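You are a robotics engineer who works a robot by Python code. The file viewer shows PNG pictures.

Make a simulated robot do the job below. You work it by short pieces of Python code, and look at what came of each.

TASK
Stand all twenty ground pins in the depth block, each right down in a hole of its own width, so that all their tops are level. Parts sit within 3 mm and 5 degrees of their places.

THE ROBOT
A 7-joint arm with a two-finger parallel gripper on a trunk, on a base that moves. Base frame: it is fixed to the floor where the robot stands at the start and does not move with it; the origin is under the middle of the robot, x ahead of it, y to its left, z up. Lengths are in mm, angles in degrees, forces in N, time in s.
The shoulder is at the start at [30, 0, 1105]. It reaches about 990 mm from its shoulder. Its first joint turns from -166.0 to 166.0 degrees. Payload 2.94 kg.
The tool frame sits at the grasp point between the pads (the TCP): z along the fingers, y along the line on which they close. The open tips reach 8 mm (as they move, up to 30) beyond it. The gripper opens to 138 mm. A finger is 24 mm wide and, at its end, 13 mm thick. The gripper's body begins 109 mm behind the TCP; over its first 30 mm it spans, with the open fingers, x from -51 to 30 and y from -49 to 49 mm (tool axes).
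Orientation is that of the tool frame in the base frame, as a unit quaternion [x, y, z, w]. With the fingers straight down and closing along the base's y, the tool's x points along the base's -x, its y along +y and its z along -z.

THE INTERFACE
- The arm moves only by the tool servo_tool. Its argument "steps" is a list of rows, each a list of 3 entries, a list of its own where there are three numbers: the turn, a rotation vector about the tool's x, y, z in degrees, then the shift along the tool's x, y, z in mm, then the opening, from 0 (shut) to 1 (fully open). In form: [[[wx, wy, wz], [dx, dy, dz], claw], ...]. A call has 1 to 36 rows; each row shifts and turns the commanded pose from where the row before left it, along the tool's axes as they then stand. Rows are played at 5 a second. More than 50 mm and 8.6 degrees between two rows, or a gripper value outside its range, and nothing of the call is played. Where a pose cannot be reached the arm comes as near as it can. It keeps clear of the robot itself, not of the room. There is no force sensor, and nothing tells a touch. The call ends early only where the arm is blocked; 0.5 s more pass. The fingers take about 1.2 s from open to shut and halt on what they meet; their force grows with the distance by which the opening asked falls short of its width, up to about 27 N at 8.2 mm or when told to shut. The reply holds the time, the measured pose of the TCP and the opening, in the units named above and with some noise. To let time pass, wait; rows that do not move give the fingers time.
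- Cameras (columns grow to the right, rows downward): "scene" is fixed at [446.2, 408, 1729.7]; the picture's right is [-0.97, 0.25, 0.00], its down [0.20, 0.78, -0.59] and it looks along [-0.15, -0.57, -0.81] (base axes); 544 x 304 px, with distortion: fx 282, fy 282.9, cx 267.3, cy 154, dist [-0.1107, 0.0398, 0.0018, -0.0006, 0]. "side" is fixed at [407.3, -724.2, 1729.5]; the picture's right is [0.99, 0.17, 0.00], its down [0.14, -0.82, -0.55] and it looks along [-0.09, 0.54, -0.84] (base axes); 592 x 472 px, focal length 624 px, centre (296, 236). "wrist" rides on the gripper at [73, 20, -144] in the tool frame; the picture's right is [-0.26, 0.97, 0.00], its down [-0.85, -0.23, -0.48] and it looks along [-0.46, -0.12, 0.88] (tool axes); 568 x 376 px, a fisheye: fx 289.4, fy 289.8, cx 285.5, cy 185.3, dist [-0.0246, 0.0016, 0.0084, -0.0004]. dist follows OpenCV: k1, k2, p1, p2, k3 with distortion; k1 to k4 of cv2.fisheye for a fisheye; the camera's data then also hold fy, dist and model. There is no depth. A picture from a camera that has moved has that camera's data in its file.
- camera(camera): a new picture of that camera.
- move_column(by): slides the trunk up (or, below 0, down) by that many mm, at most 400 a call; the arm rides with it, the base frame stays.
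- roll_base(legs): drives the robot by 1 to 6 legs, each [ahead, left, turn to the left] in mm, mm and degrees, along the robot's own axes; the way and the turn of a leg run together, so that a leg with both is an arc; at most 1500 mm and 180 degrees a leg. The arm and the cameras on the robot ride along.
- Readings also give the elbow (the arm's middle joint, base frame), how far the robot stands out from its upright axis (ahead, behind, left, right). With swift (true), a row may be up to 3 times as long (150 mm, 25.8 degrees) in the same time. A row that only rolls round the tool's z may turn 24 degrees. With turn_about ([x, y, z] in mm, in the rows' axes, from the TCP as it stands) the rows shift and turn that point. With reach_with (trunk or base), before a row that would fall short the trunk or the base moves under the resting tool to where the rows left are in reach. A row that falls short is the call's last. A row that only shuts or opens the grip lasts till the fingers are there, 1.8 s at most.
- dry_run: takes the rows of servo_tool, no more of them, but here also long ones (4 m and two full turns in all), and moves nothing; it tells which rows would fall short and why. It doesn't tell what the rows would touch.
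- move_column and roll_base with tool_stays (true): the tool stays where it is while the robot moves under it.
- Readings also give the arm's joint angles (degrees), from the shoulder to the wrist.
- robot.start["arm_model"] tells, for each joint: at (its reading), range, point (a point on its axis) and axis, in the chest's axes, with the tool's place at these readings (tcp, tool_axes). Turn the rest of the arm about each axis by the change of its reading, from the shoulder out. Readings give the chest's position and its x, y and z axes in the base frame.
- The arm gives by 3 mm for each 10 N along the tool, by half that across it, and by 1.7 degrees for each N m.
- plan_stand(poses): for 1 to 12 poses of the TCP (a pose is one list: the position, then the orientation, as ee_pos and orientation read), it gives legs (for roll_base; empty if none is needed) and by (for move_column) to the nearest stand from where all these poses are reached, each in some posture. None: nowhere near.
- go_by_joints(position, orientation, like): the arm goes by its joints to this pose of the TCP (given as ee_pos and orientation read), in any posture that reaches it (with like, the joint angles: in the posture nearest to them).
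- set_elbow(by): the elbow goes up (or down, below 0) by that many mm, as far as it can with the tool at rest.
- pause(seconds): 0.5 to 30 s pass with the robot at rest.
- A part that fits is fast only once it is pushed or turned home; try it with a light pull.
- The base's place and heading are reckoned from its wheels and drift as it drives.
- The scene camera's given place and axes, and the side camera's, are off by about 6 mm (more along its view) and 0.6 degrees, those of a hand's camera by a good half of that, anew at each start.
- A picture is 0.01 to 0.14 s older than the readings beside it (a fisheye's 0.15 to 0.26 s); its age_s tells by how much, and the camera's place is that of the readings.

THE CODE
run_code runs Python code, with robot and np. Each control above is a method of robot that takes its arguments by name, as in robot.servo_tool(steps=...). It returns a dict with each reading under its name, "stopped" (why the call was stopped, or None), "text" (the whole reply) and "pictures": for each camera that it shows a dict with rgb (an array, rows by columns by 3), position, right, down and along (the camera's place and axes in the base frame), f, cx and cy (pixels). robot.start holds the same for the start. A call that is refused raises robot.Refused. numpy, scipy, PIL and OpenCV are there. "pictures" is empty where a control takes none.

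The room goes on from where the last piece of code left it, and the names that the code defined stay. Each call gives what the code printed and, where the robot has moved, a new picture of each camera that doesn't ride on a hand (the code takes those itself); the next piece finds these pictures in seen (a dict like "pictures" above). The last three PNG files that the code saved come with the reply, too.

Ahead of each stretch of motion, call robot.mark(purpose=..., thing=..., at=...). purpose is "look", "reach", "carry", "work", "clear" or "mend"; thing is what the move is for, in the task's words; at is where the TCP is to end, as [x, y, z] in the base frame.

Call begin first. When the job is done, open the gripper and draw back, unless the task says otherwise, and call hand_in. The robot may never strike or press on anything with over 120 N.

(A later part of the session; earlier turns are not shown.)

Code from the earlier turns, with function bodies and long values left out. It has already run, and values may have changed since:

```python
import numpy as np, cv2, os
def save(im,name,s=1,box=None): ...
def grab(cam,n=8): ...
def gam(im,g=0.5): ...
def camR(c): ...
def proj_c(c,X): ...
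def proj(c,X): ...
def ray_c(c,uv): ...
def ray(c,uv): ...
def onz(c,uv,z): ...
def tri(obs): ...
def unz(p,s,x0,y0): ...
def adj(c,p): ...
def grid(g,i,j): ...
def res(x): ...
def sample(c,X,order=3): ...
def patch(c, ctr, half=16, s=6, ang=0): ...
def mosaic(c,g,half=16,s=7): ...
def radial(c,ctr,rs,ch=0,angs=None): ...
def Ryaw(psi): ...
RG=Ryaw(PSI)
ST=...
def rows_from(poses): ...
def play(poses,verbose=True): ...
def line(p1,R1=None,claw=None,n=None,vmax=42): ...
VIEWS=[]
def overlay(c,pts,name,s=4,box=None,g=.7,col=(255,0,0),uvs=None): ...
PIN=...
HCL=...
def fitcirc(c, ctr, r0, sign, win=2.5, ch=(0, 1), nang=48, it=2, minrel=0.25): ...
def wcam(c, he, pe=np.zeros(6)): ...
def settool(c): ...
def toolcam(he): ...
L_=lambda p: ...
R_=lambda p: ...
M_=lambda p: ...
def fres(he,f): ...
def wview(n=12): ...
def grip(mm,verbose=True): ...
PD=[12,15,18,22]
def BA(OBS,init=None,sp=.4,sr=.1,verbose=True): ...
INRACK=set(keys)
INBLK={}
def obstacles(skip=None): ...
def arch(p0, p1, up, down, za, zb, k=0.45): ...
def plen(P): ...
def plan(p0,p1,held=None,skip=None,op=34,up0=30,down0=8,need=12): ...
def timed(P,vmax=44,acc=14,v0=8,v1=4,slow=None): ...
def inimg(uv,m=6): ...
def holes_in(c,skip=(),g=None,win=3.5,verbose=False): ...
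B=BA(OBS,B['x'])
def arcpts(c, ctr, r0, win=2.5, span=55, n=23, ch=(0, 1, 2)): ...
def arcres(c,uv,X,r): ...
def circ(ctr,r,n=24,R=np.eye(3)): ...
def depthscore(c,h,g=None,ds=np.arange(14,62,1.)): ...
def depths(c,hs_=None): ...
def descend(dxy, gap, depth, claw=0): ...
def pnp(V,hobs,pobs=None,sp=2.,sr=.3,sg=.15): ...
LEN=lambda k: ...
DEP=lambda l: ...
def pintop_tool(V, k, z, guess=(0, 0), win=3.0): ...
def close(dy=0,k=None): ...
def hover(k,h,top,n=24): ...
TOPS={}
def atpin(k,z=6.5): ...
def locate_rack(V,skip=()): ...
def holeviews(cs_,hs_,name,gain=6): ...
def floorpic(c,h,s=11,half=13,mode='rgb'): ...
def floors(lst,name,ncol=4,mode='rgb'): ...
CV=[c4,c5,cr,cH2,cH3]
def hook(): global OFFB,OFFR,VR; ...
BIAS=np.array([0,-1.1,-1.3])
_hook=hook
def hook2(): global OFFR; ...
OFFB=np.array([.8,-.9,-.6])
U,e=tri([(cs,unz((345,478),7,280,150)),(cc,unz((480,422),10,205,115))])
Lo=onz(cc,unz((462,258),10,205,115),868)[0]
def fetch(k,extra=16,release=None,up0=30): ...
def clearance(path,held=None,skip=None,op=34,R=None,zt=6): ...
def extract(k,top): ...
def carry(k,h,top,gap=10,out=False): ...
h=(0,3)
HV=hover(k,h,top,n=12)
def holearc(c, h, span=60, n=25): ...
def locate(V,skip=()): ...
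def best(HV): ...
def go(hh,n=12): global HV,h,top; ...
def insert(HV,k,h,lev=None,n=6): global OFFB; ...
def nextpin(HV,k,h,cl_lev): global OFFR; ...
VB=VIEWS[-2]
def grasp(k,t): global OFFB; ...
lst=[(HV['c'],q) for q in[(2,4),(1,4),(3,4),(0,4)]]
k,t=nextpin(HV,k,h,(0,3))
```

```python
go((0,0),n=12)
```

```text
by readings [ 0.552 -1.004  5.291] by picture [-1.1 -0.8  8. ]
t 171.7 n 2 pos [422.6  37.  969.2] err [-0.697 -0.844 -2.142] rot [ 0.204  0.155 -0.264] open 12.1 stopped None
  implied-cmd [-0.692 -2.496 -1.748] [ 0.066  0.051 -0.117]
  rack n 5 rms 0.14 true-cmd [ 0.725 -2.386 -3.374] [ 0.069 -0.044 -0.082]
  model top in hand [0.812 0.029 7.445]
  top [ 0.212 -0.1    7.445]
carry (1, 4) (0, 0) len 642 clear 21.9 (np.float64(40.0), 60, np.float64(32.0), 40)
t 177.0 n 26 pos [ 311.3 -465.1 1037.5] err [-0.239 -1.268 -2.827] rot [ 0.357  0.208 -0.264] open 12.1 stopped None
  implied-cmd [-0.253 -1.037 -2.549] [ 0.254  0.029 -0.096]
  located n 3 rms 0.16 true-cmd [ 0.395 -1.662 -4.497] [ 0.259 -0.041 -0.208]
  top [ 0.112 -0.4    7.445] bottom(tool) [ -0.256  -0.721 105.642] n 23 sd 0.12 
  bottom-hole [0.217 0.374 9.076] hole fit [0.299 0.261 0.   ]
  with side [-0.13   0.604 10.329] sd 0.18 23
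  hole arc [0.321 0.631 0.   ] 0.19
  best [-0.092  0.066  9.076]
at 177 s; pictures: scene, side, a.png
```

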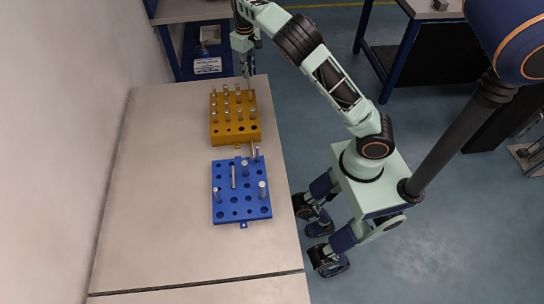

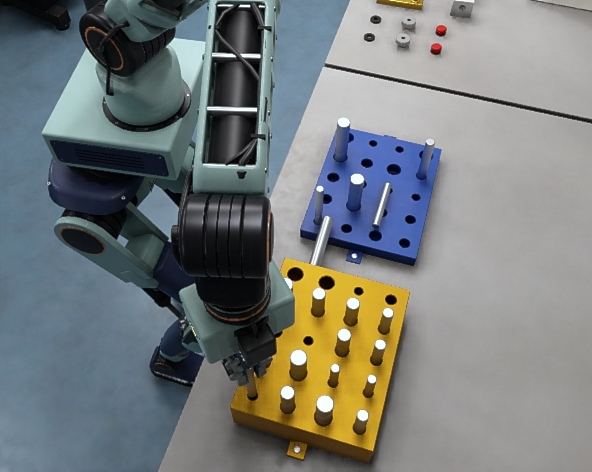

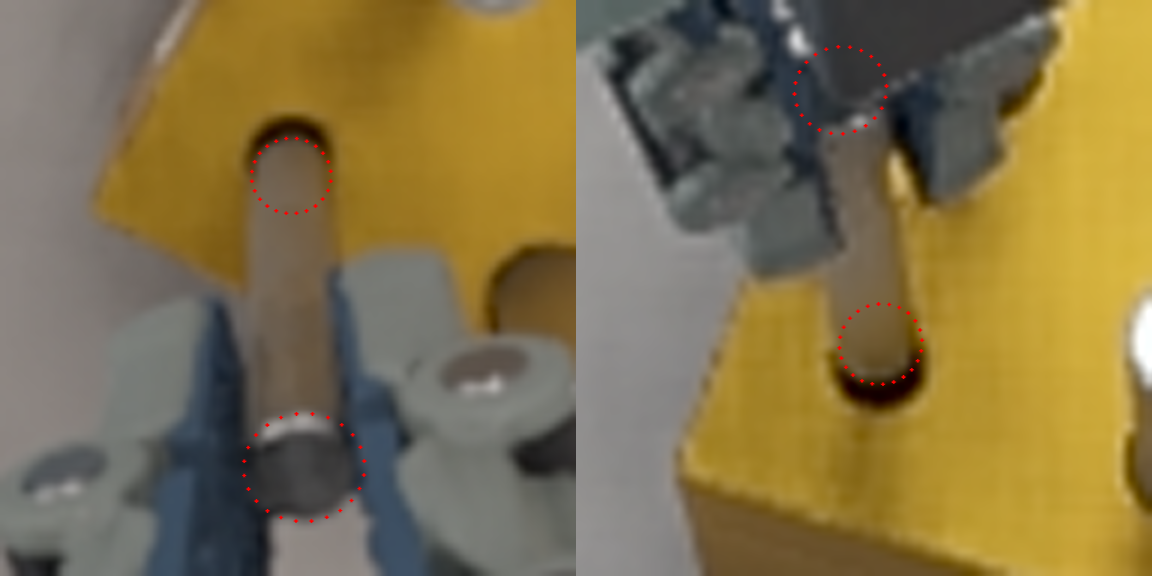

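```python
def hook2():
    _hook(); z=TOPS[list(INBLK)[-1]][2]; assert 47.5<z<56.5,'top not level'
release_hook=hook2
k,t=nextpin(HV,k,h,(3,2))
```

```text
hole arc [0.321 0.631 0.   ] 0.19
  shift [ 0.092 -0.066]
t 179.1 n 9 pos [ 312.4 -465.1  981.7] err [ 0.769 -1.202 -2.654] rot [ 0.357  0.208 -0.264] open 12.1 stopped None
  implied-cmd [ 0.911 -1.067 -1.015] [ 0.115  0.041 -0.19 ]
  top in hand [ 0.212 -0.4    7.445] was [ 0.112 -0.4    7.445] top over block by readings 53.5
  implied-cmd [ 1.042 -1.117 -1.004] [ 0.095  0.069 -0.187]
  located n 4 rms 0.19 true-cmd [ 0.99  -1.665 -3.376] [ 0.094  0.02  -0.245]
  released (0, 0) top [ 0.393  0.179 51.261]
fetch (1, 1) len 462 clear 12.3 (np.float64(30.0), 30, np.float64(30.0), 25)
t 183.2 n 15 pos [ 405.  -105.5  960.2] err [-0.707 -1.112 -2.704] rot [ 0.204  0.155 -0.264] open 38.0 stopped None
  implied-cmd [-0.421 -1.457 -2.217] [ 0.071  0.054 -0.127]
  pin in open hand [-1.  -0.6  8. ]
at 183 s; pictures: scene, side, a.png
```

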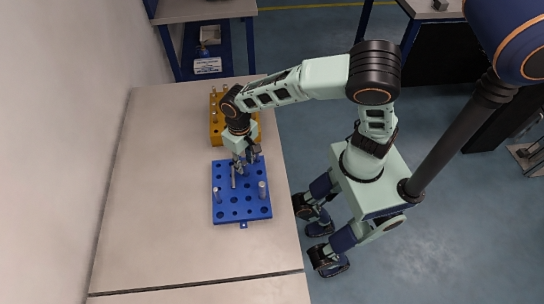

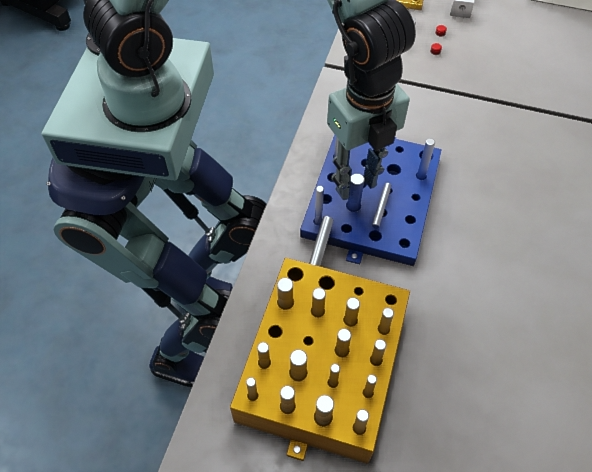

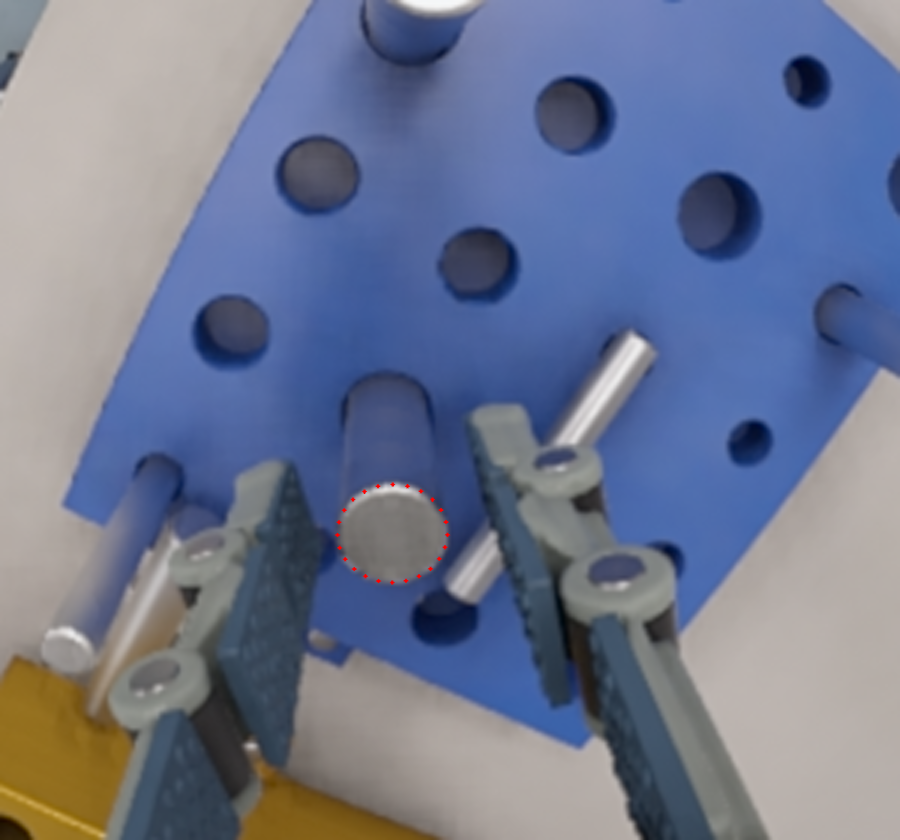

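```python
LYING={'long':[(U+(Lo-U)*a+[0,0,9],9) for a in np.linspace(0,1,8)],'thin':[(np.array([457-12*a,-58-90*a,893.5]),6) for a in np.linspace(0,1,8)]}
def obstacles(skip=None):
    o=[(B['T'][k],PD[PIN[k][0]]/2) for k in INRACK if k!=skip]
    o+=[(grid(B['G'],*h)+[0,0,52],PD[PIN[k][0]]/2) for h,k in INBLK.items() if k!=skip]
    for v in LYING.values(): o+=v
    return o
go((0,4),n=12)
```

```text
by readings [0.103 0.627 6.805] by picture [-1.  -0.6  8. ]
t 183.9 n 1 pos [ 405.1 -105.5  960.2] err [-0.607 -1.112 -2.704] rot [ 0.204  0.155 -0.264] open 22.1 stopped None
  implied-cmd [-0.339 -1.483 -2.336] [ 0.1    0.022 -0.124]
  rack n 10 rms 0.11 true-cmd [ 0.516 -1.95  -4.242] [ 0.076  0.007 -0.181]
  model top in hand [ 0.189 -0.49   6.08 ]
  top [-0.011  0.4    6.08 ]
carry (1, 1) (0, 4) len 310 clear 22.9 (np.float64(60.0), 60, np.float64(12.0), 40)
t 187.4 n 17 pos [ 335.3 -271.8 1031.7] err [-0.534  1.326 -0.679] rot [ 0.204  0.155 -0.264] open 22.1 stopped None
  implied-cmd [-0.065  0.604 -0.854] [ 0.12   0.06  -0.129]
  located n 3 rms 0.09 true-cmd [ 0.141 -0.405 -1.943] [ 0.096 -0.008 -0.147]
  top [0.589 0.1   6.08 ] bottom(tool) [ 0.102 -0.656 96.278] n 23 sd 0.12 
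  bottom-hole [-0.424  1.516 13.045] hole fit [ 0.476 -1.005  0.   ]
  with side [-0.413  1.584 13.266] sd 0.17 23
  hole arc [ 0.099 -0.342  0.   ] 0.09
  best [-0.484  1.786 13.045]
at 187 s; pictures: scene, side, a.png
```

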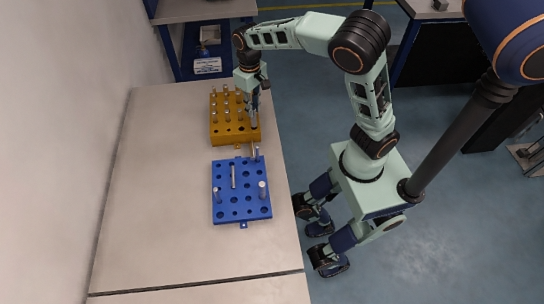

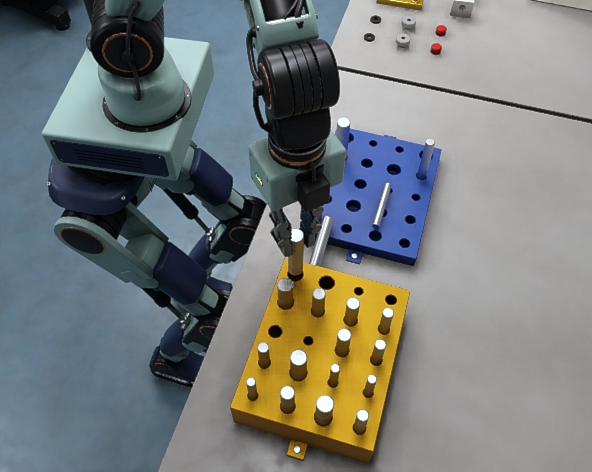

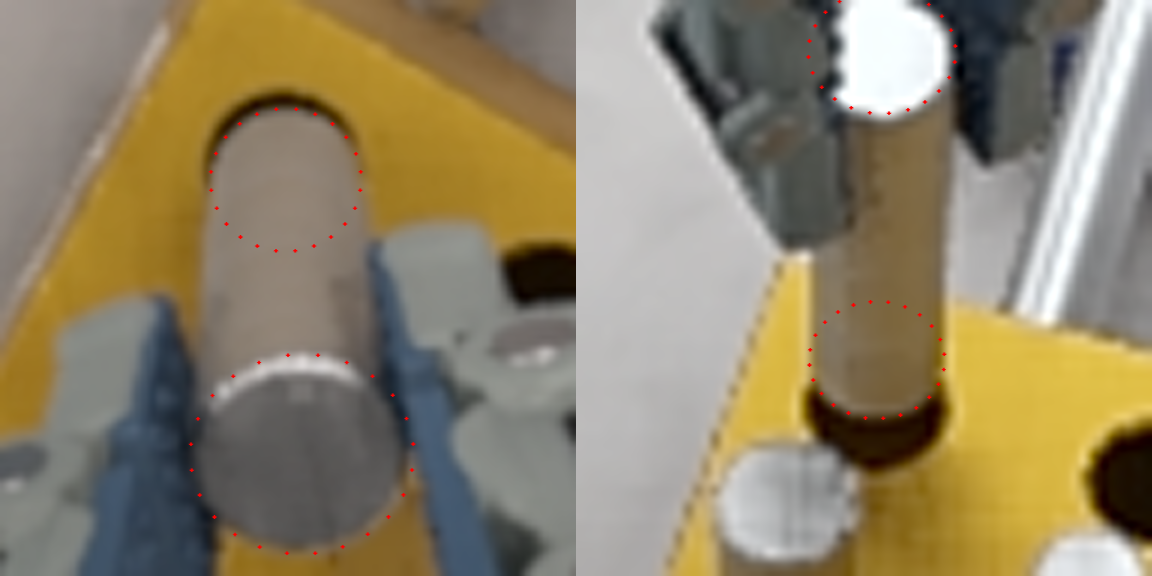

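```python
VLONG=HV['c']; save(gam(VLONG['avg'],.7),'b.png',4,(220,0,480,200))
k,t=nextpin(HV,k,h,(3,4)); VLONG2=CV[-1]
```

```text
hole arc [ 0.099 -0.342  0.   ] 0.09
  shift [ 0.484 -1.786]
t 189.3 n 8 pos [ 334.8 -274.3  980. ] err [-1.518  0.611 -0.434] rot [ 0.204  0.155 -0.264] open 22.1 stopped None
  implied-cmd [0.445 0.241 1.305] [ 0.138  0.188 -0.115]
  top in hand [0.289 0.1   6.08 ] was [0.589 0.1   6.08 ] top over block by readings 53.2
  implied-cmd [ 1.278 -1.234 -1.146] [ 0.015  0.19  -0.248]
  located n 2 rms 0.06 true-cmd [ 1.475 -1.501 -2.462] [-0.004  0.156 -0.155]
  released (0, 4) top [ 0.011  0.005 52.266]
fetch (0, 3) len 383 clear 18.3 (np.float64(40.0), 30, np.float64(40.0), 25)
t 193.2 n 14 pos [369.5  -4.3 977.7] err [-0.661 -0.693 -1.258] rot [ 0.254  0.258 -0.264] open 35.2 stopped None
  implied-cmd [ 0.094 -1.514 -1.361] [-0.022  0.262 -0.215]
  pin in open hand [ 1.3 -0.3  8. ]
at 193 s; pictures: scene, side, b.png, a.png
```

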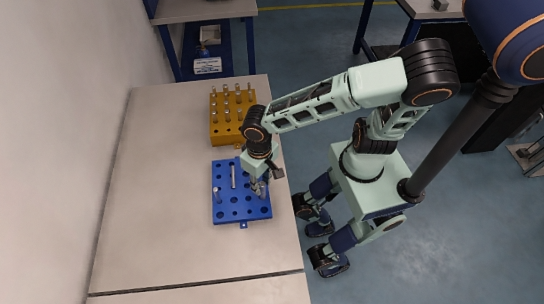

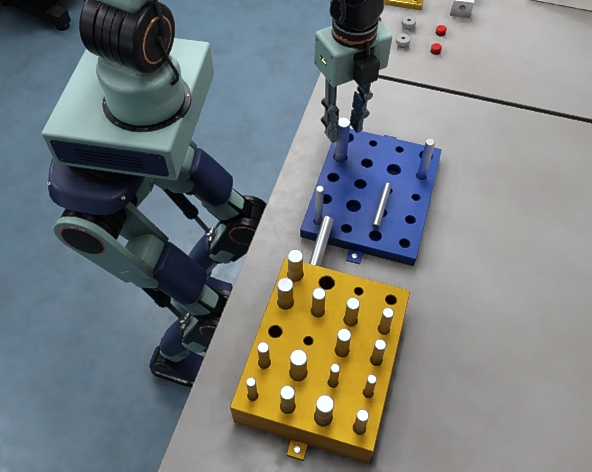

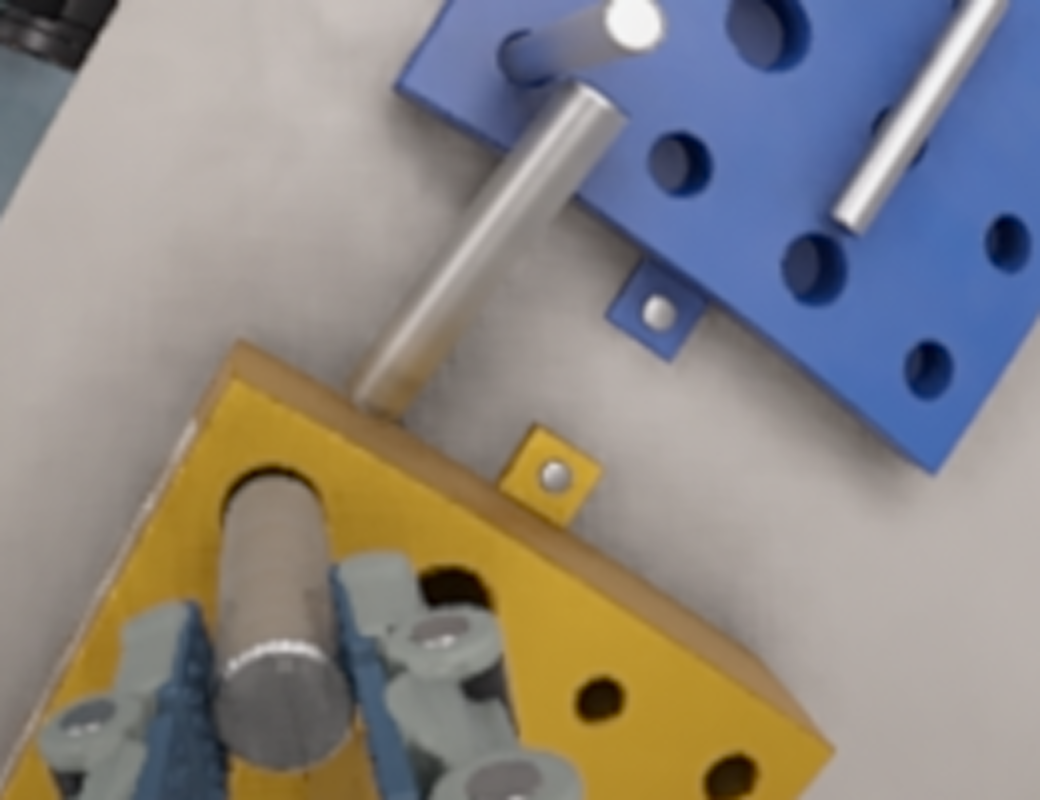

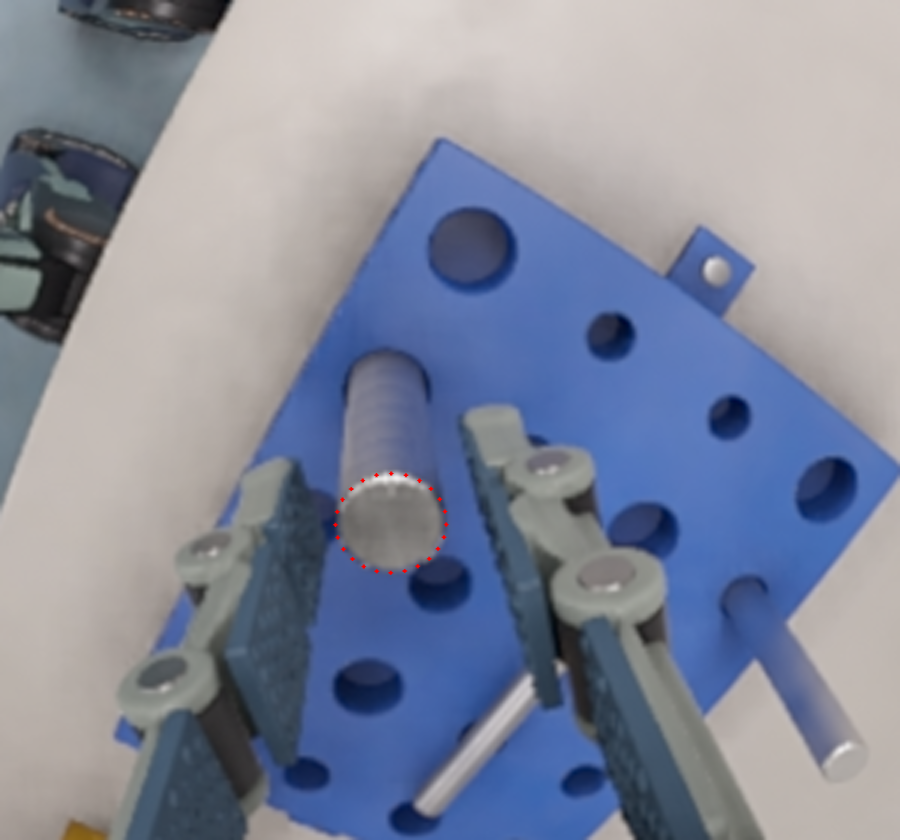

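```python
go((1,4),n=12)
```

```text
by readings [0.734 0.451 7.782] by picture [ 1.3 -0.3  8. ]
t 193.8 n 1 pos [369.4  -4.2 977.6] err [-0.761 -0.593 -1.358] rot [ 0.254  0.258 -0.264] open 21.9 stopped None
  implied-cmd [ 0.075 -1.478 -1.483] [-0.009  0.272 -0.21 ]
  rack n 5 rms 0.07 true-cmd [ 1.32  -1.862 -1.994] [-0.019  0.273 -0.227]
  model top in hand [ 0.865 -0.949  8.456]
  top [ 0.565 -0.8    8.456]
carry (0, 3) (1, 4) len 412 clear 24.9 (np.float64(70.0), 60, np.float64(12.0), 40)
t 197.8 n 20 pos [ 384.8 -281.6 1047.7] err [ 1.252 -1.474 -1.647] rot [ 0.254  0.258 -0.264] open 21.9 stopped None
  implied-cmd [ 1.229 -0.638 -1.738] [ 0.12   0.293 -0.215]
  located n 2 rms 0.11 true-cmd [ 1.374 -2.335 -0.703] [ 0.098  0.209 -0.235]
  top [ 0.565 -0.     8.456] bottom(tool) [  0.289  -0.784 114.655] n 23 sd 0.12 
  bottom-hole [ 0.171 -1.194 12.881] hole fit [-0.163 -0.673  0.   ]
  with side [ 0.168 -0.99  13.678] sd 0.18 23
  hole arc [-0.29  -0.188  0.   ] 0.12
  best [ 0.262 -0.917 12.881]
at 198 s; pictures: scene, side, a.png
```

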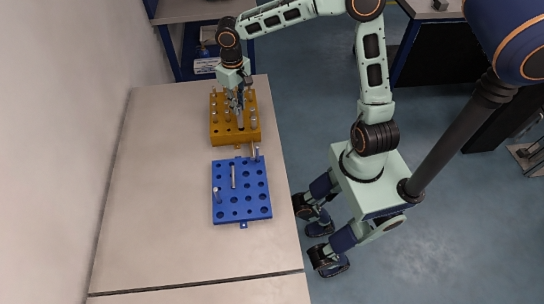

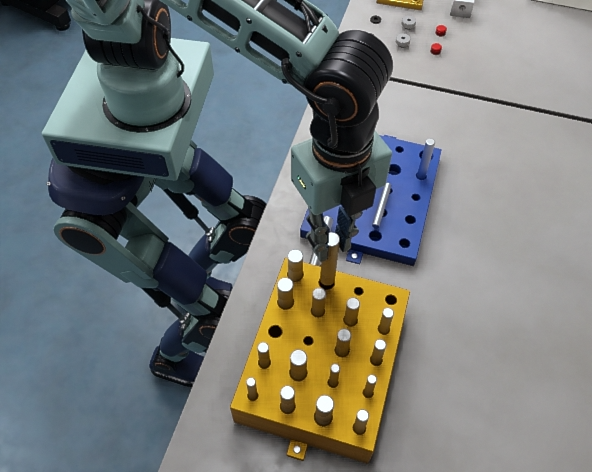

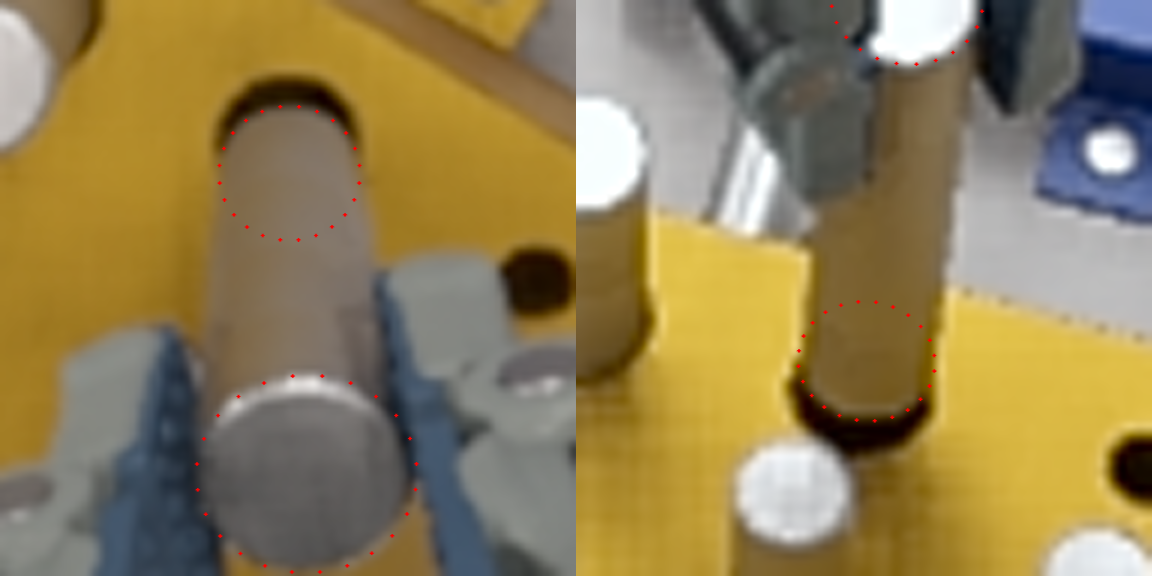

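```python
VLONG3=HV['c']; print(ST['last']['joint angles'],ST['last']['elbow'])
k,t=nextpin(HV,k,h,(0,4))
```

```text
[-91.1, -27.1, -114.4, 101.6, -26.4, 69.0, 36.7] [65.4, -178.9, 1418.4]
  hole arc [-0.29  -0.188  0.   ] 0.12
  shift [-0.262  0.917]
t 199.9 n 9 pos [ 383.9 -281.6  981.4] err [ 0.614 -2.391 -0.168] rot [ 0.151  0.309 -0.111] open 21.9 stopped None
  implied-cmd [ 1.496 -1.29   0.258] [ 0.096  0.317 -0.161]
  top in hand [ 0.565 -0.8    8.456] was [ 0.565 -0.     8.456] top over block by readings 51.0
  implied-cmd [ 1.536 -0.902  0.453] [-0.088 -0.226 -0.261]
  located n 1 rms 0.02 true-cmd [ 1.383 -2.727 -0.513] [-0.099 -0.296 -0.329]
  released (1, 4) top [-0.525 -0.238 52.681]
fetch (0, 0) len 237 clear 14.5 (np.float64(40.0), 30, np.float64(30.0), 25)
t 202.9 n 10 pos [ 354.  -148.1  978.5] err [ 2.373 -2.177  0.184] rot [ 0.05   0.103 -0.264] open 28.5 stopped None
  implied-cmd [ 2.272 -0.428  0.349] [ 0.109  0.206 -0.13 ]
  pin in open hand [ 2.3 -1.5  8. ]
at 203 s; pictures: scene, side, a.png
```

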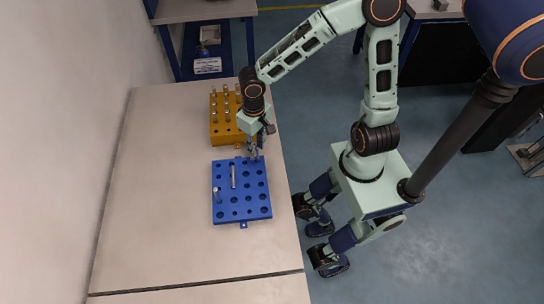

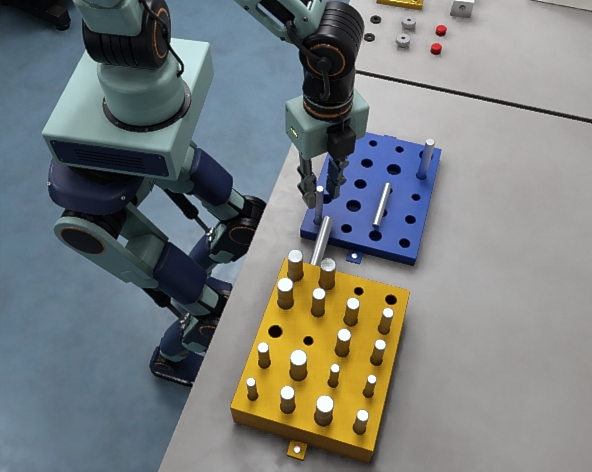

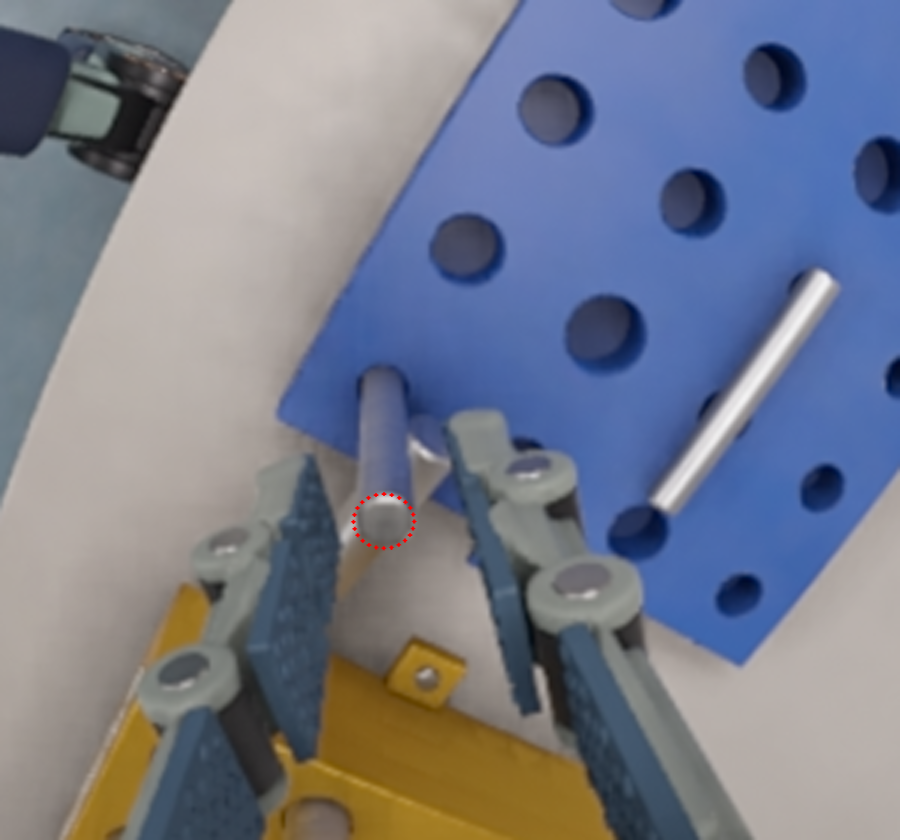

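```python
go((2,4),n=12); VT2=VIEWS[-2]
```

```text
by readings [ 0.809 -1.756  8.891] by picture [ 2.3 -1.5  8. ]
t 203.6 n 2 pos [ 351.6 -148.8  976. ] err [ 0.872 -2.18  -2.316] rot [-0.103  0.05  -0.264] open 12.0 stopped None
  implied-cmd [ 1.792 -1.355 -1.661] [-0.054  0.221 -0.164]
  rack n 12 rms 0.1 true-cmd [ 2.428 -2.423 -1.235] [-0.068  0.222 -0.214]
  model top in hand [ 1.599 -0.166  8.611]
  top [ 1.199 -0.7    8.611]
carry (0, 0) (2, 4) len 272 clear 21.5 (np.float64(70.0), 30, np.float64(12.0), 25)
t 207.0 n 16 pos [ 432.2 -286.5 1046.5] err [ 1.507 -0.415 -1.96 ] rot [-0.103  0.05  -0.264] open 12.0 stopped None
  implied-cmd [ 2.467 -0.537  0.568] [ 0.007  0.126 -0.162]
  located n 2 rms 0.02 true-cmd [ 2.043 -1.563 -1.474] [ 0.02   0.065 -0.238]
  top [ 0.899 -0.4    8.611] bottom(tool) [  0.838   0.009 114.81 ] n 23 sd 0.13 
  bottom-hole [ 0.862  0.492 11.065] hole fit [ 0.518 -0.469  0.   ]
  with side [ 0.567  0.899 12.865] sd 0.15 23
  hole arc [ 0.139 -0.028  0.   ] 0.1
  best [ 0.633  0.806 11.065]
at 207 s; pictures: scene, side, a.png
```

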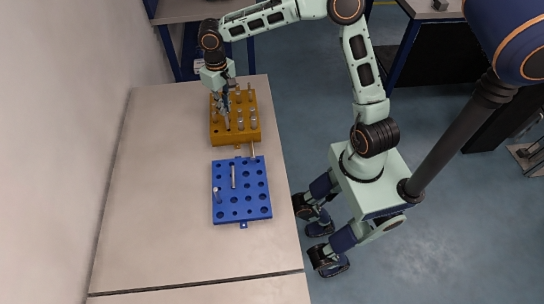

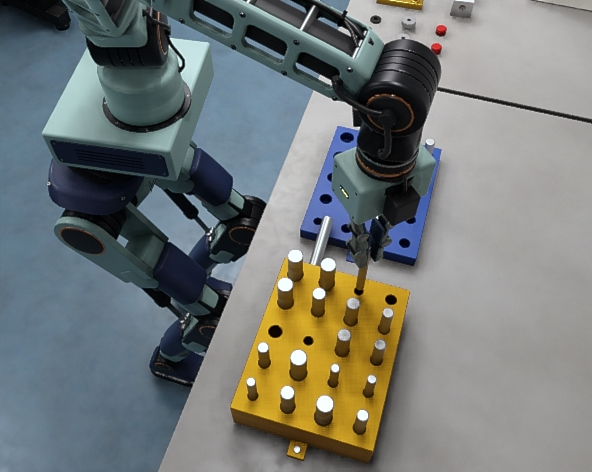

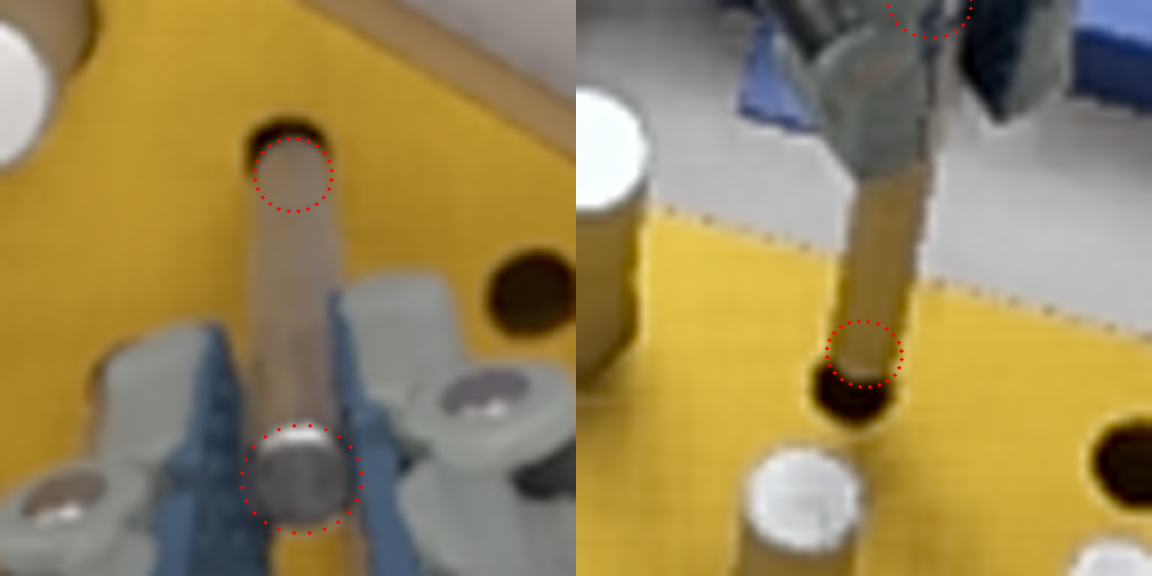

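```python
VLONG4=HV['c']
k,t=nextpin(HV,k,h,(1,4))
```

```text
hole arc [ 0.139 -0.028  0.   ] 0.1
  shift [-0.633 -0.806]
t 209.3 n 9 pos [ 430.2 -287.3  981.2] err [ 0.14  -0.409 -1.295] rot [ 0.103 -0.05  -0.264] open 12.0 stopped None
  implied-cmd [ 2.217 -0.082 -0.737] [ 0.05  -0.039 -0.079]
  top in hand [ 1.099 -0.1    8.611] was [ 0.899 -0.4    8.611] top over block by readings 50.7
  implied-cmd [ 2.052 -2.489 -0.278] [ 0.026 -0.098 -0.172]
  located n 0 rms 0 true-cmd [ 2.052 -3.589 -1.578] [ 0.026 -0.098 -0.172]
  released (2, 4) top [-0.11  -0.053 55.686]
fetch (3, 3) len 367 clear 12.1 (np.float64(30.0), 30, np.float64(30.0), 25)
t 213.0 n 13 pos [512.4 -22.4 976.1] err [ 0.592 -1.006 -1.824] rot [-0.206  0.101 -0.008] open 30.8 stopped None
  implied-cmd [ 0.786 -1.165  0.546] [-0.162  0.054  0.21 ]
  pin in open hand [ 0.1 -0.9  8. ]
at 213 s; pictures: scene, side, a.png
```

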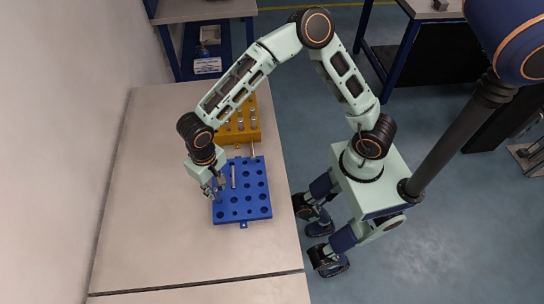

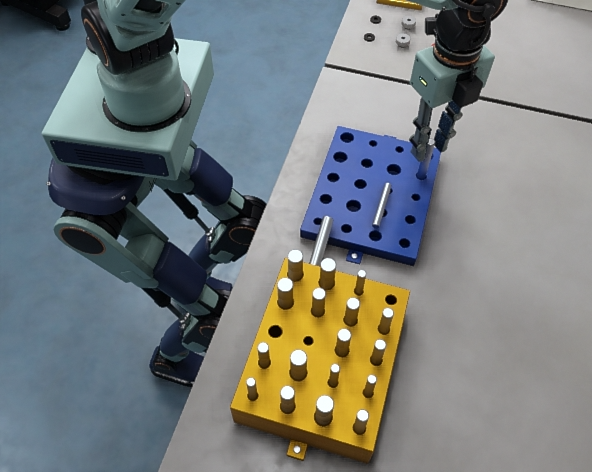

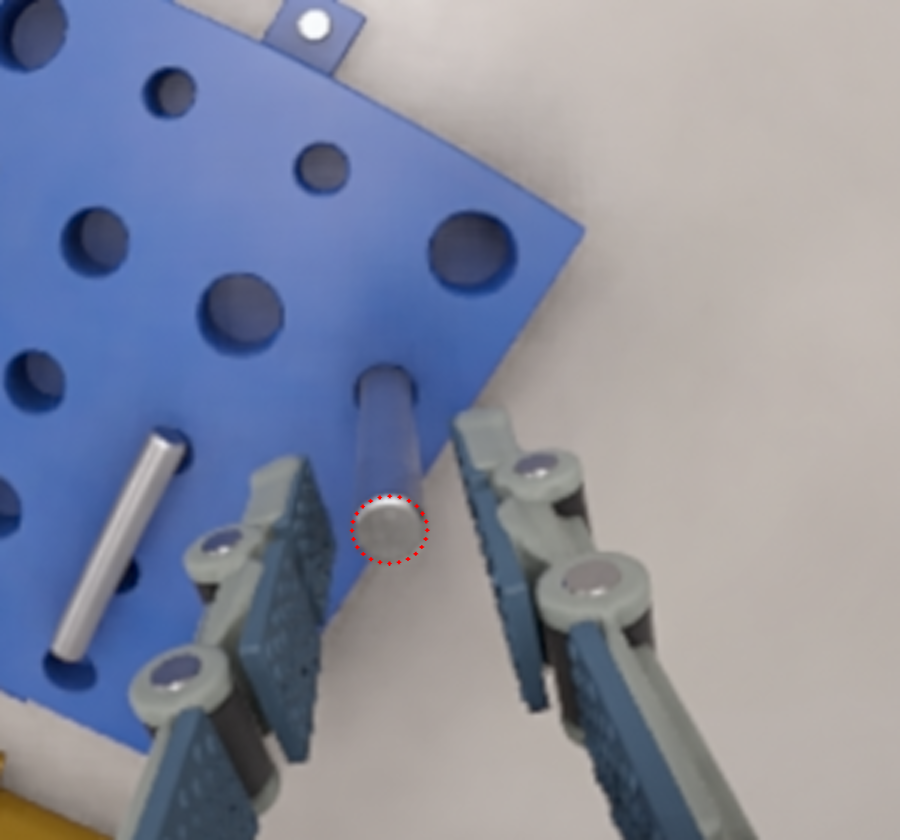

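```python
def checktops(name='b.png'):
    S=grab('side',12); cs=adj(S,B['side']); out={}; pts=[]
    for j in range(4,-1,-1):
        row=[]
        for i in range(4):
            hh=(i,j)
            if hh not in INBLK: row.append('     --      '); continue
            H=grid(B['G'],*hh); r0=PD[HCL[hh]]/2; f=fitcirc(cs,H+[0,0,52],r0-.3,-1,win=3.5,it=3,ch=(2,)); pts.append(circ(H+[0,0,51.5],r0,12))
            if f is None: row.append('     ??      '); continue
            d=ray(cs,f['uv'])[0]; s=((H-cs['position'])[:2]@d[:2])/(d[:2]@d[:2]); P_=cs['position']+s*d-H; out[hh]=(P_,f)
            row.append(f"{P_[2]:5.1f} d{2*f['r']:4.1f} {f['frac']:.1f}")
        print(j,' | '.join(row))
    overlay(cs,np.vstack(pts),name,5,(225,235,420,445)); return cs,out
cs,out=checktops()
```

```text
4  51.9 d20.5 0.9 |  51.9 d21.0 0.9 |  51.5 d10.9 1.0 |      --      
3  52.3 d20.8 1.0 |  52.6 d17.1 1.0 |  50.9 d16.7 1.0 |  51.1 d13.5 1.0
2      --       |      --       |  51.1 d16.8 1.0 |  52.2 d13.5 1.0
1  51.8 d13.4 1.0 |  52.5 d20.5 1.0 |  52.1 d10.7 1.0 |  51.1 d10.5 1.0
0  51.6 d10.5 1.0 |  52.8 d16.6 1.0 |  52.6 d20.5 1.0 |  51.5 d13.4 1.0
at 213 s; pictures: b.png
```

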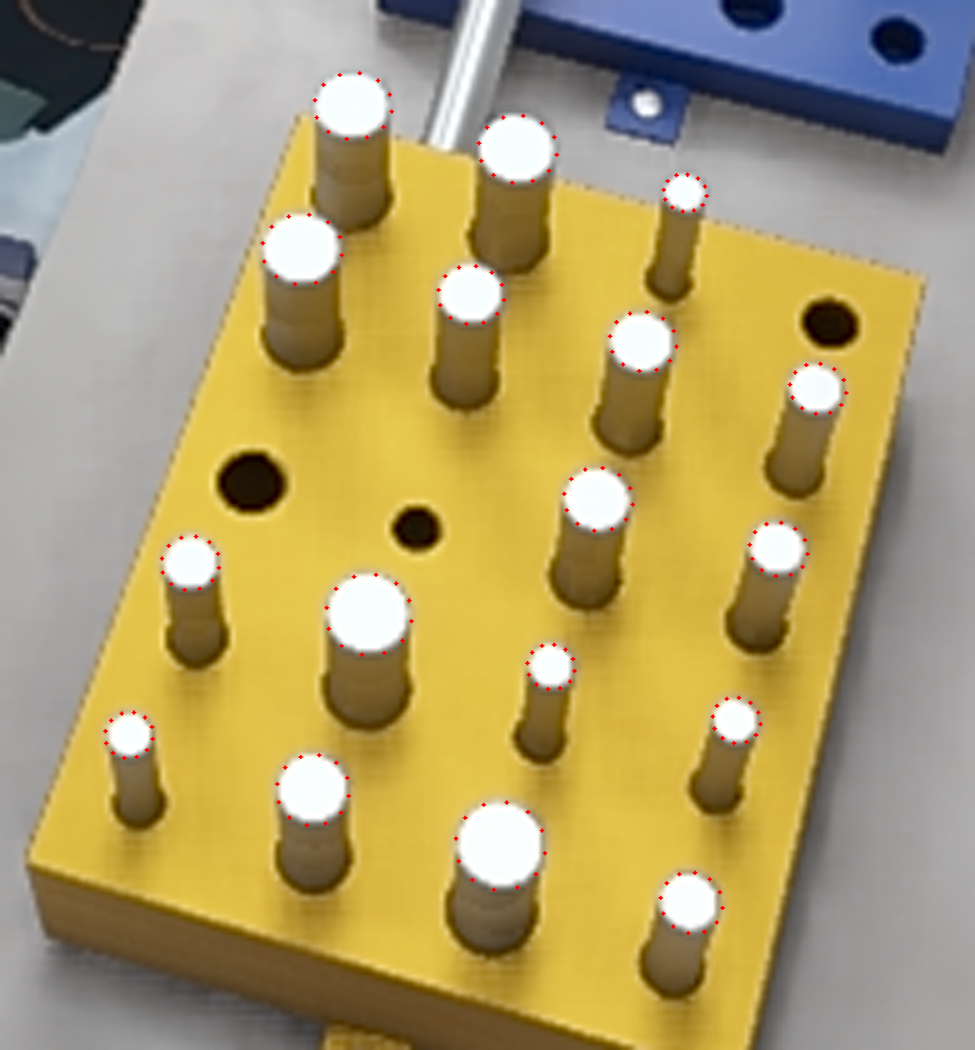

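```python
_locate=locate
def locate(V,skip=()):
    c=_locate(V,skip)
    if c['n']<2 and len(skip) and skip[0] not in INBLK:
        for it in range(2):
            a,sd=holearc(c,skip[0]); a=a-[.12,-.15,0]
            if sd<.3: c['position']=c['position']-a; c['tp']=c['tp']-a
        print('  by hole rim: true-cmd',c['tp']-V['cmd'])
    return c
def hook2(): pass
release_hook=hook2
go((3,4),n=12); VT3=VIEWS[-2]
```

```text
by readings [0.055 0.297 8.72 ] by picture [ 0.1 -0.9  8. ]
t 213.7 n 1 pos [512.4 -22.3 976. ] err [ 0.592 -0.906 -1.924] rot [-0.206  0.101 -0.008] open 15.2 stopped None
  implied-cmd [ 0.809 -1.045  0.44 ] [-0.153  0.042  0.203]
  rack n 13 rms 0.08 true-cmd [ 1.957 -1.792 -1.925] [-0.11  -0.044  0.196]
  model top in hand [ 0.416 -0.913  7.549]
  top [ 0.016 -0.3    7.549]
carry (3, 3) (3, 4) len 356 clear 33.0 (np.float64(40.0), 30, np.float64(12.0), 25)
t 217.4 n 18 pos [ 478.8 -291.9 1045.5] err [ 1.295 -0.291 -2.176] rot [-0.206  0.101 -0.008] open 15.2 stopped None
  implied-cmd [ 1.604 -1.234 -0.992] [-0.15   0.196  0.186]
  located n 1 rms 0.02 true-cmd [ 2.66  -2.302 -2.886] [-0.144  0.092  0.152]
  by hole rim: true-cmd [ 3.423 -2.009 -2.886]
  top [-0.184  0.1    7.549] bottom(tool) [  0.017  -1.073 113.751] n 23 sd 0.14 
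  bottom-hole [ 0.944 -1.006  9.931] hole fit [ 0.506 -0.622  0.   ]
  with side [ 0.721 -0.313 12.649] sd 0.15 23
  hole arc [ 0.116 -0.155  0.   ] 0.13
  best [ 0.762 -0.498  9.931]
at 217 s; pictures: scene, side, a.png
```

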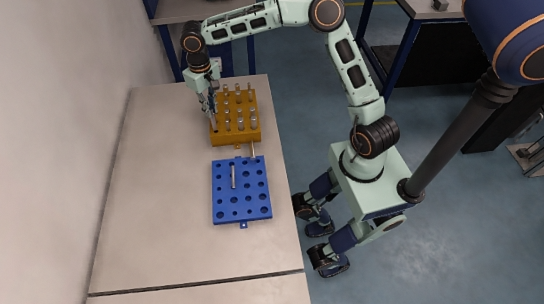

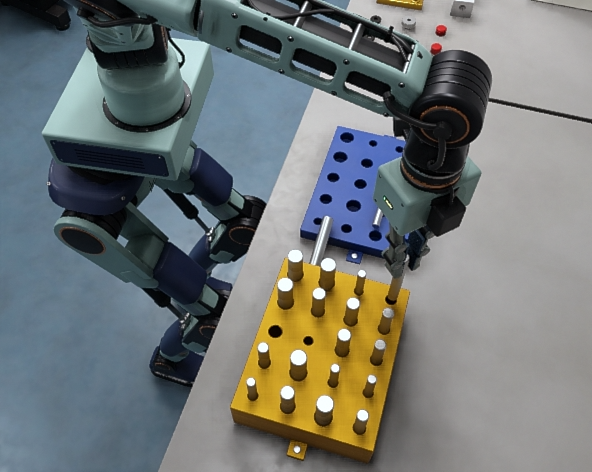

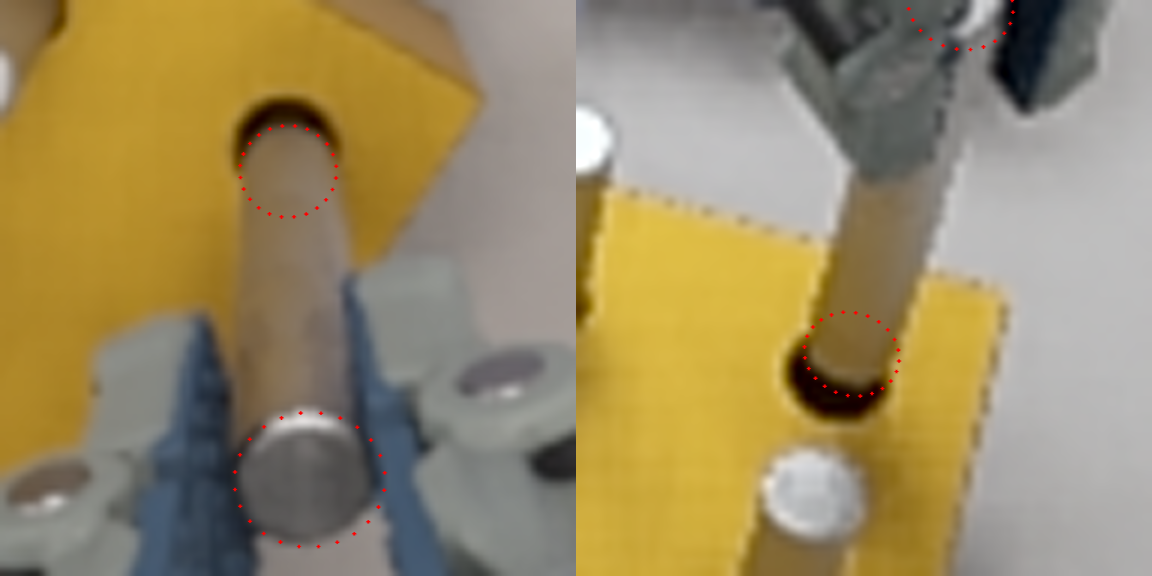

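```python
HV['c']['tp']=HV['c']['tp']+[0,0,1.]; VT4=HV['c']
assert insert(HV,k,h)
# locate the earlier views of the lying pins on the rack's holes
def locate_rackholes(V,rackset):
    global INRACK
    keep=INRACK; INRACK=set(rackset); c=locate_rack(V,rackset); INRACK=keep; return c
cT2=locate_rackholes(VT2,[(0,0),(3,3)]); cT3=locate_rackholes(VT3,[(3,3)]); cB=locate_rackholes(VB,[(0,0),(3,3),(2,0),(3,0),(1,1),(0,3),(1,4)])
cL=locate_rackholes(VLONG,[(0,0),(3,3),(0,3)]); cL4=locate_rackholes(VLONG4,[(3,3)]); cL3=locate_rackholes(VLONG3,[(0,0),(3,3)])
save(gam(cB['avg'],.7),'a.png',5,(150,10,390,200)); save(gam(cL4['avg'],.7),'b.png',5,(160,0,400,150))
```

```text
hole arc [ 0.116 -0.155  0.   ] 0.13
  shift [-0.762  0.498]
t 219.5 n 9 pos [ 476.7 -291.8  981.3] err [-0.043 -0.689 -0.547] rot [-0.309  0.151  0.249] open 15.2 stopped None
  implied-cmd [ 0.373 -1.571  1.383] [-0.374  0.054  0.226]
  top in hand [ 0.216 -0.2    7.549] was [-0.184  0.1    7.549] top over block by readings 53.3
  rack n 12 rms 0.1 true-cmd [ 2.428 -2.423 -1.235] [-0.068  0.222 -0.214]
  rack n 13 rms 0.08 true-cmd [ 1.957 -1.792 -1.925] [-0.11  -0.044  0.196]
  rack n 4 rms 0.08 true-cmd [ 0.798 -0.35  -2.353] [-0.024  0.06  -0.123]
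  rack n 5 rms 0.21 true-cmd [ 2.359  0.986 -2.858] [ 0.091  0.092 -0.19 ]
  rack: few marks
  rack n 3 rms 0.25 true-cmd [ 2.873 -0.708 -2.177] [ 0.101  0.281 -0.248]
at 220 s; pictures: scene, side, a.png, b.png
```

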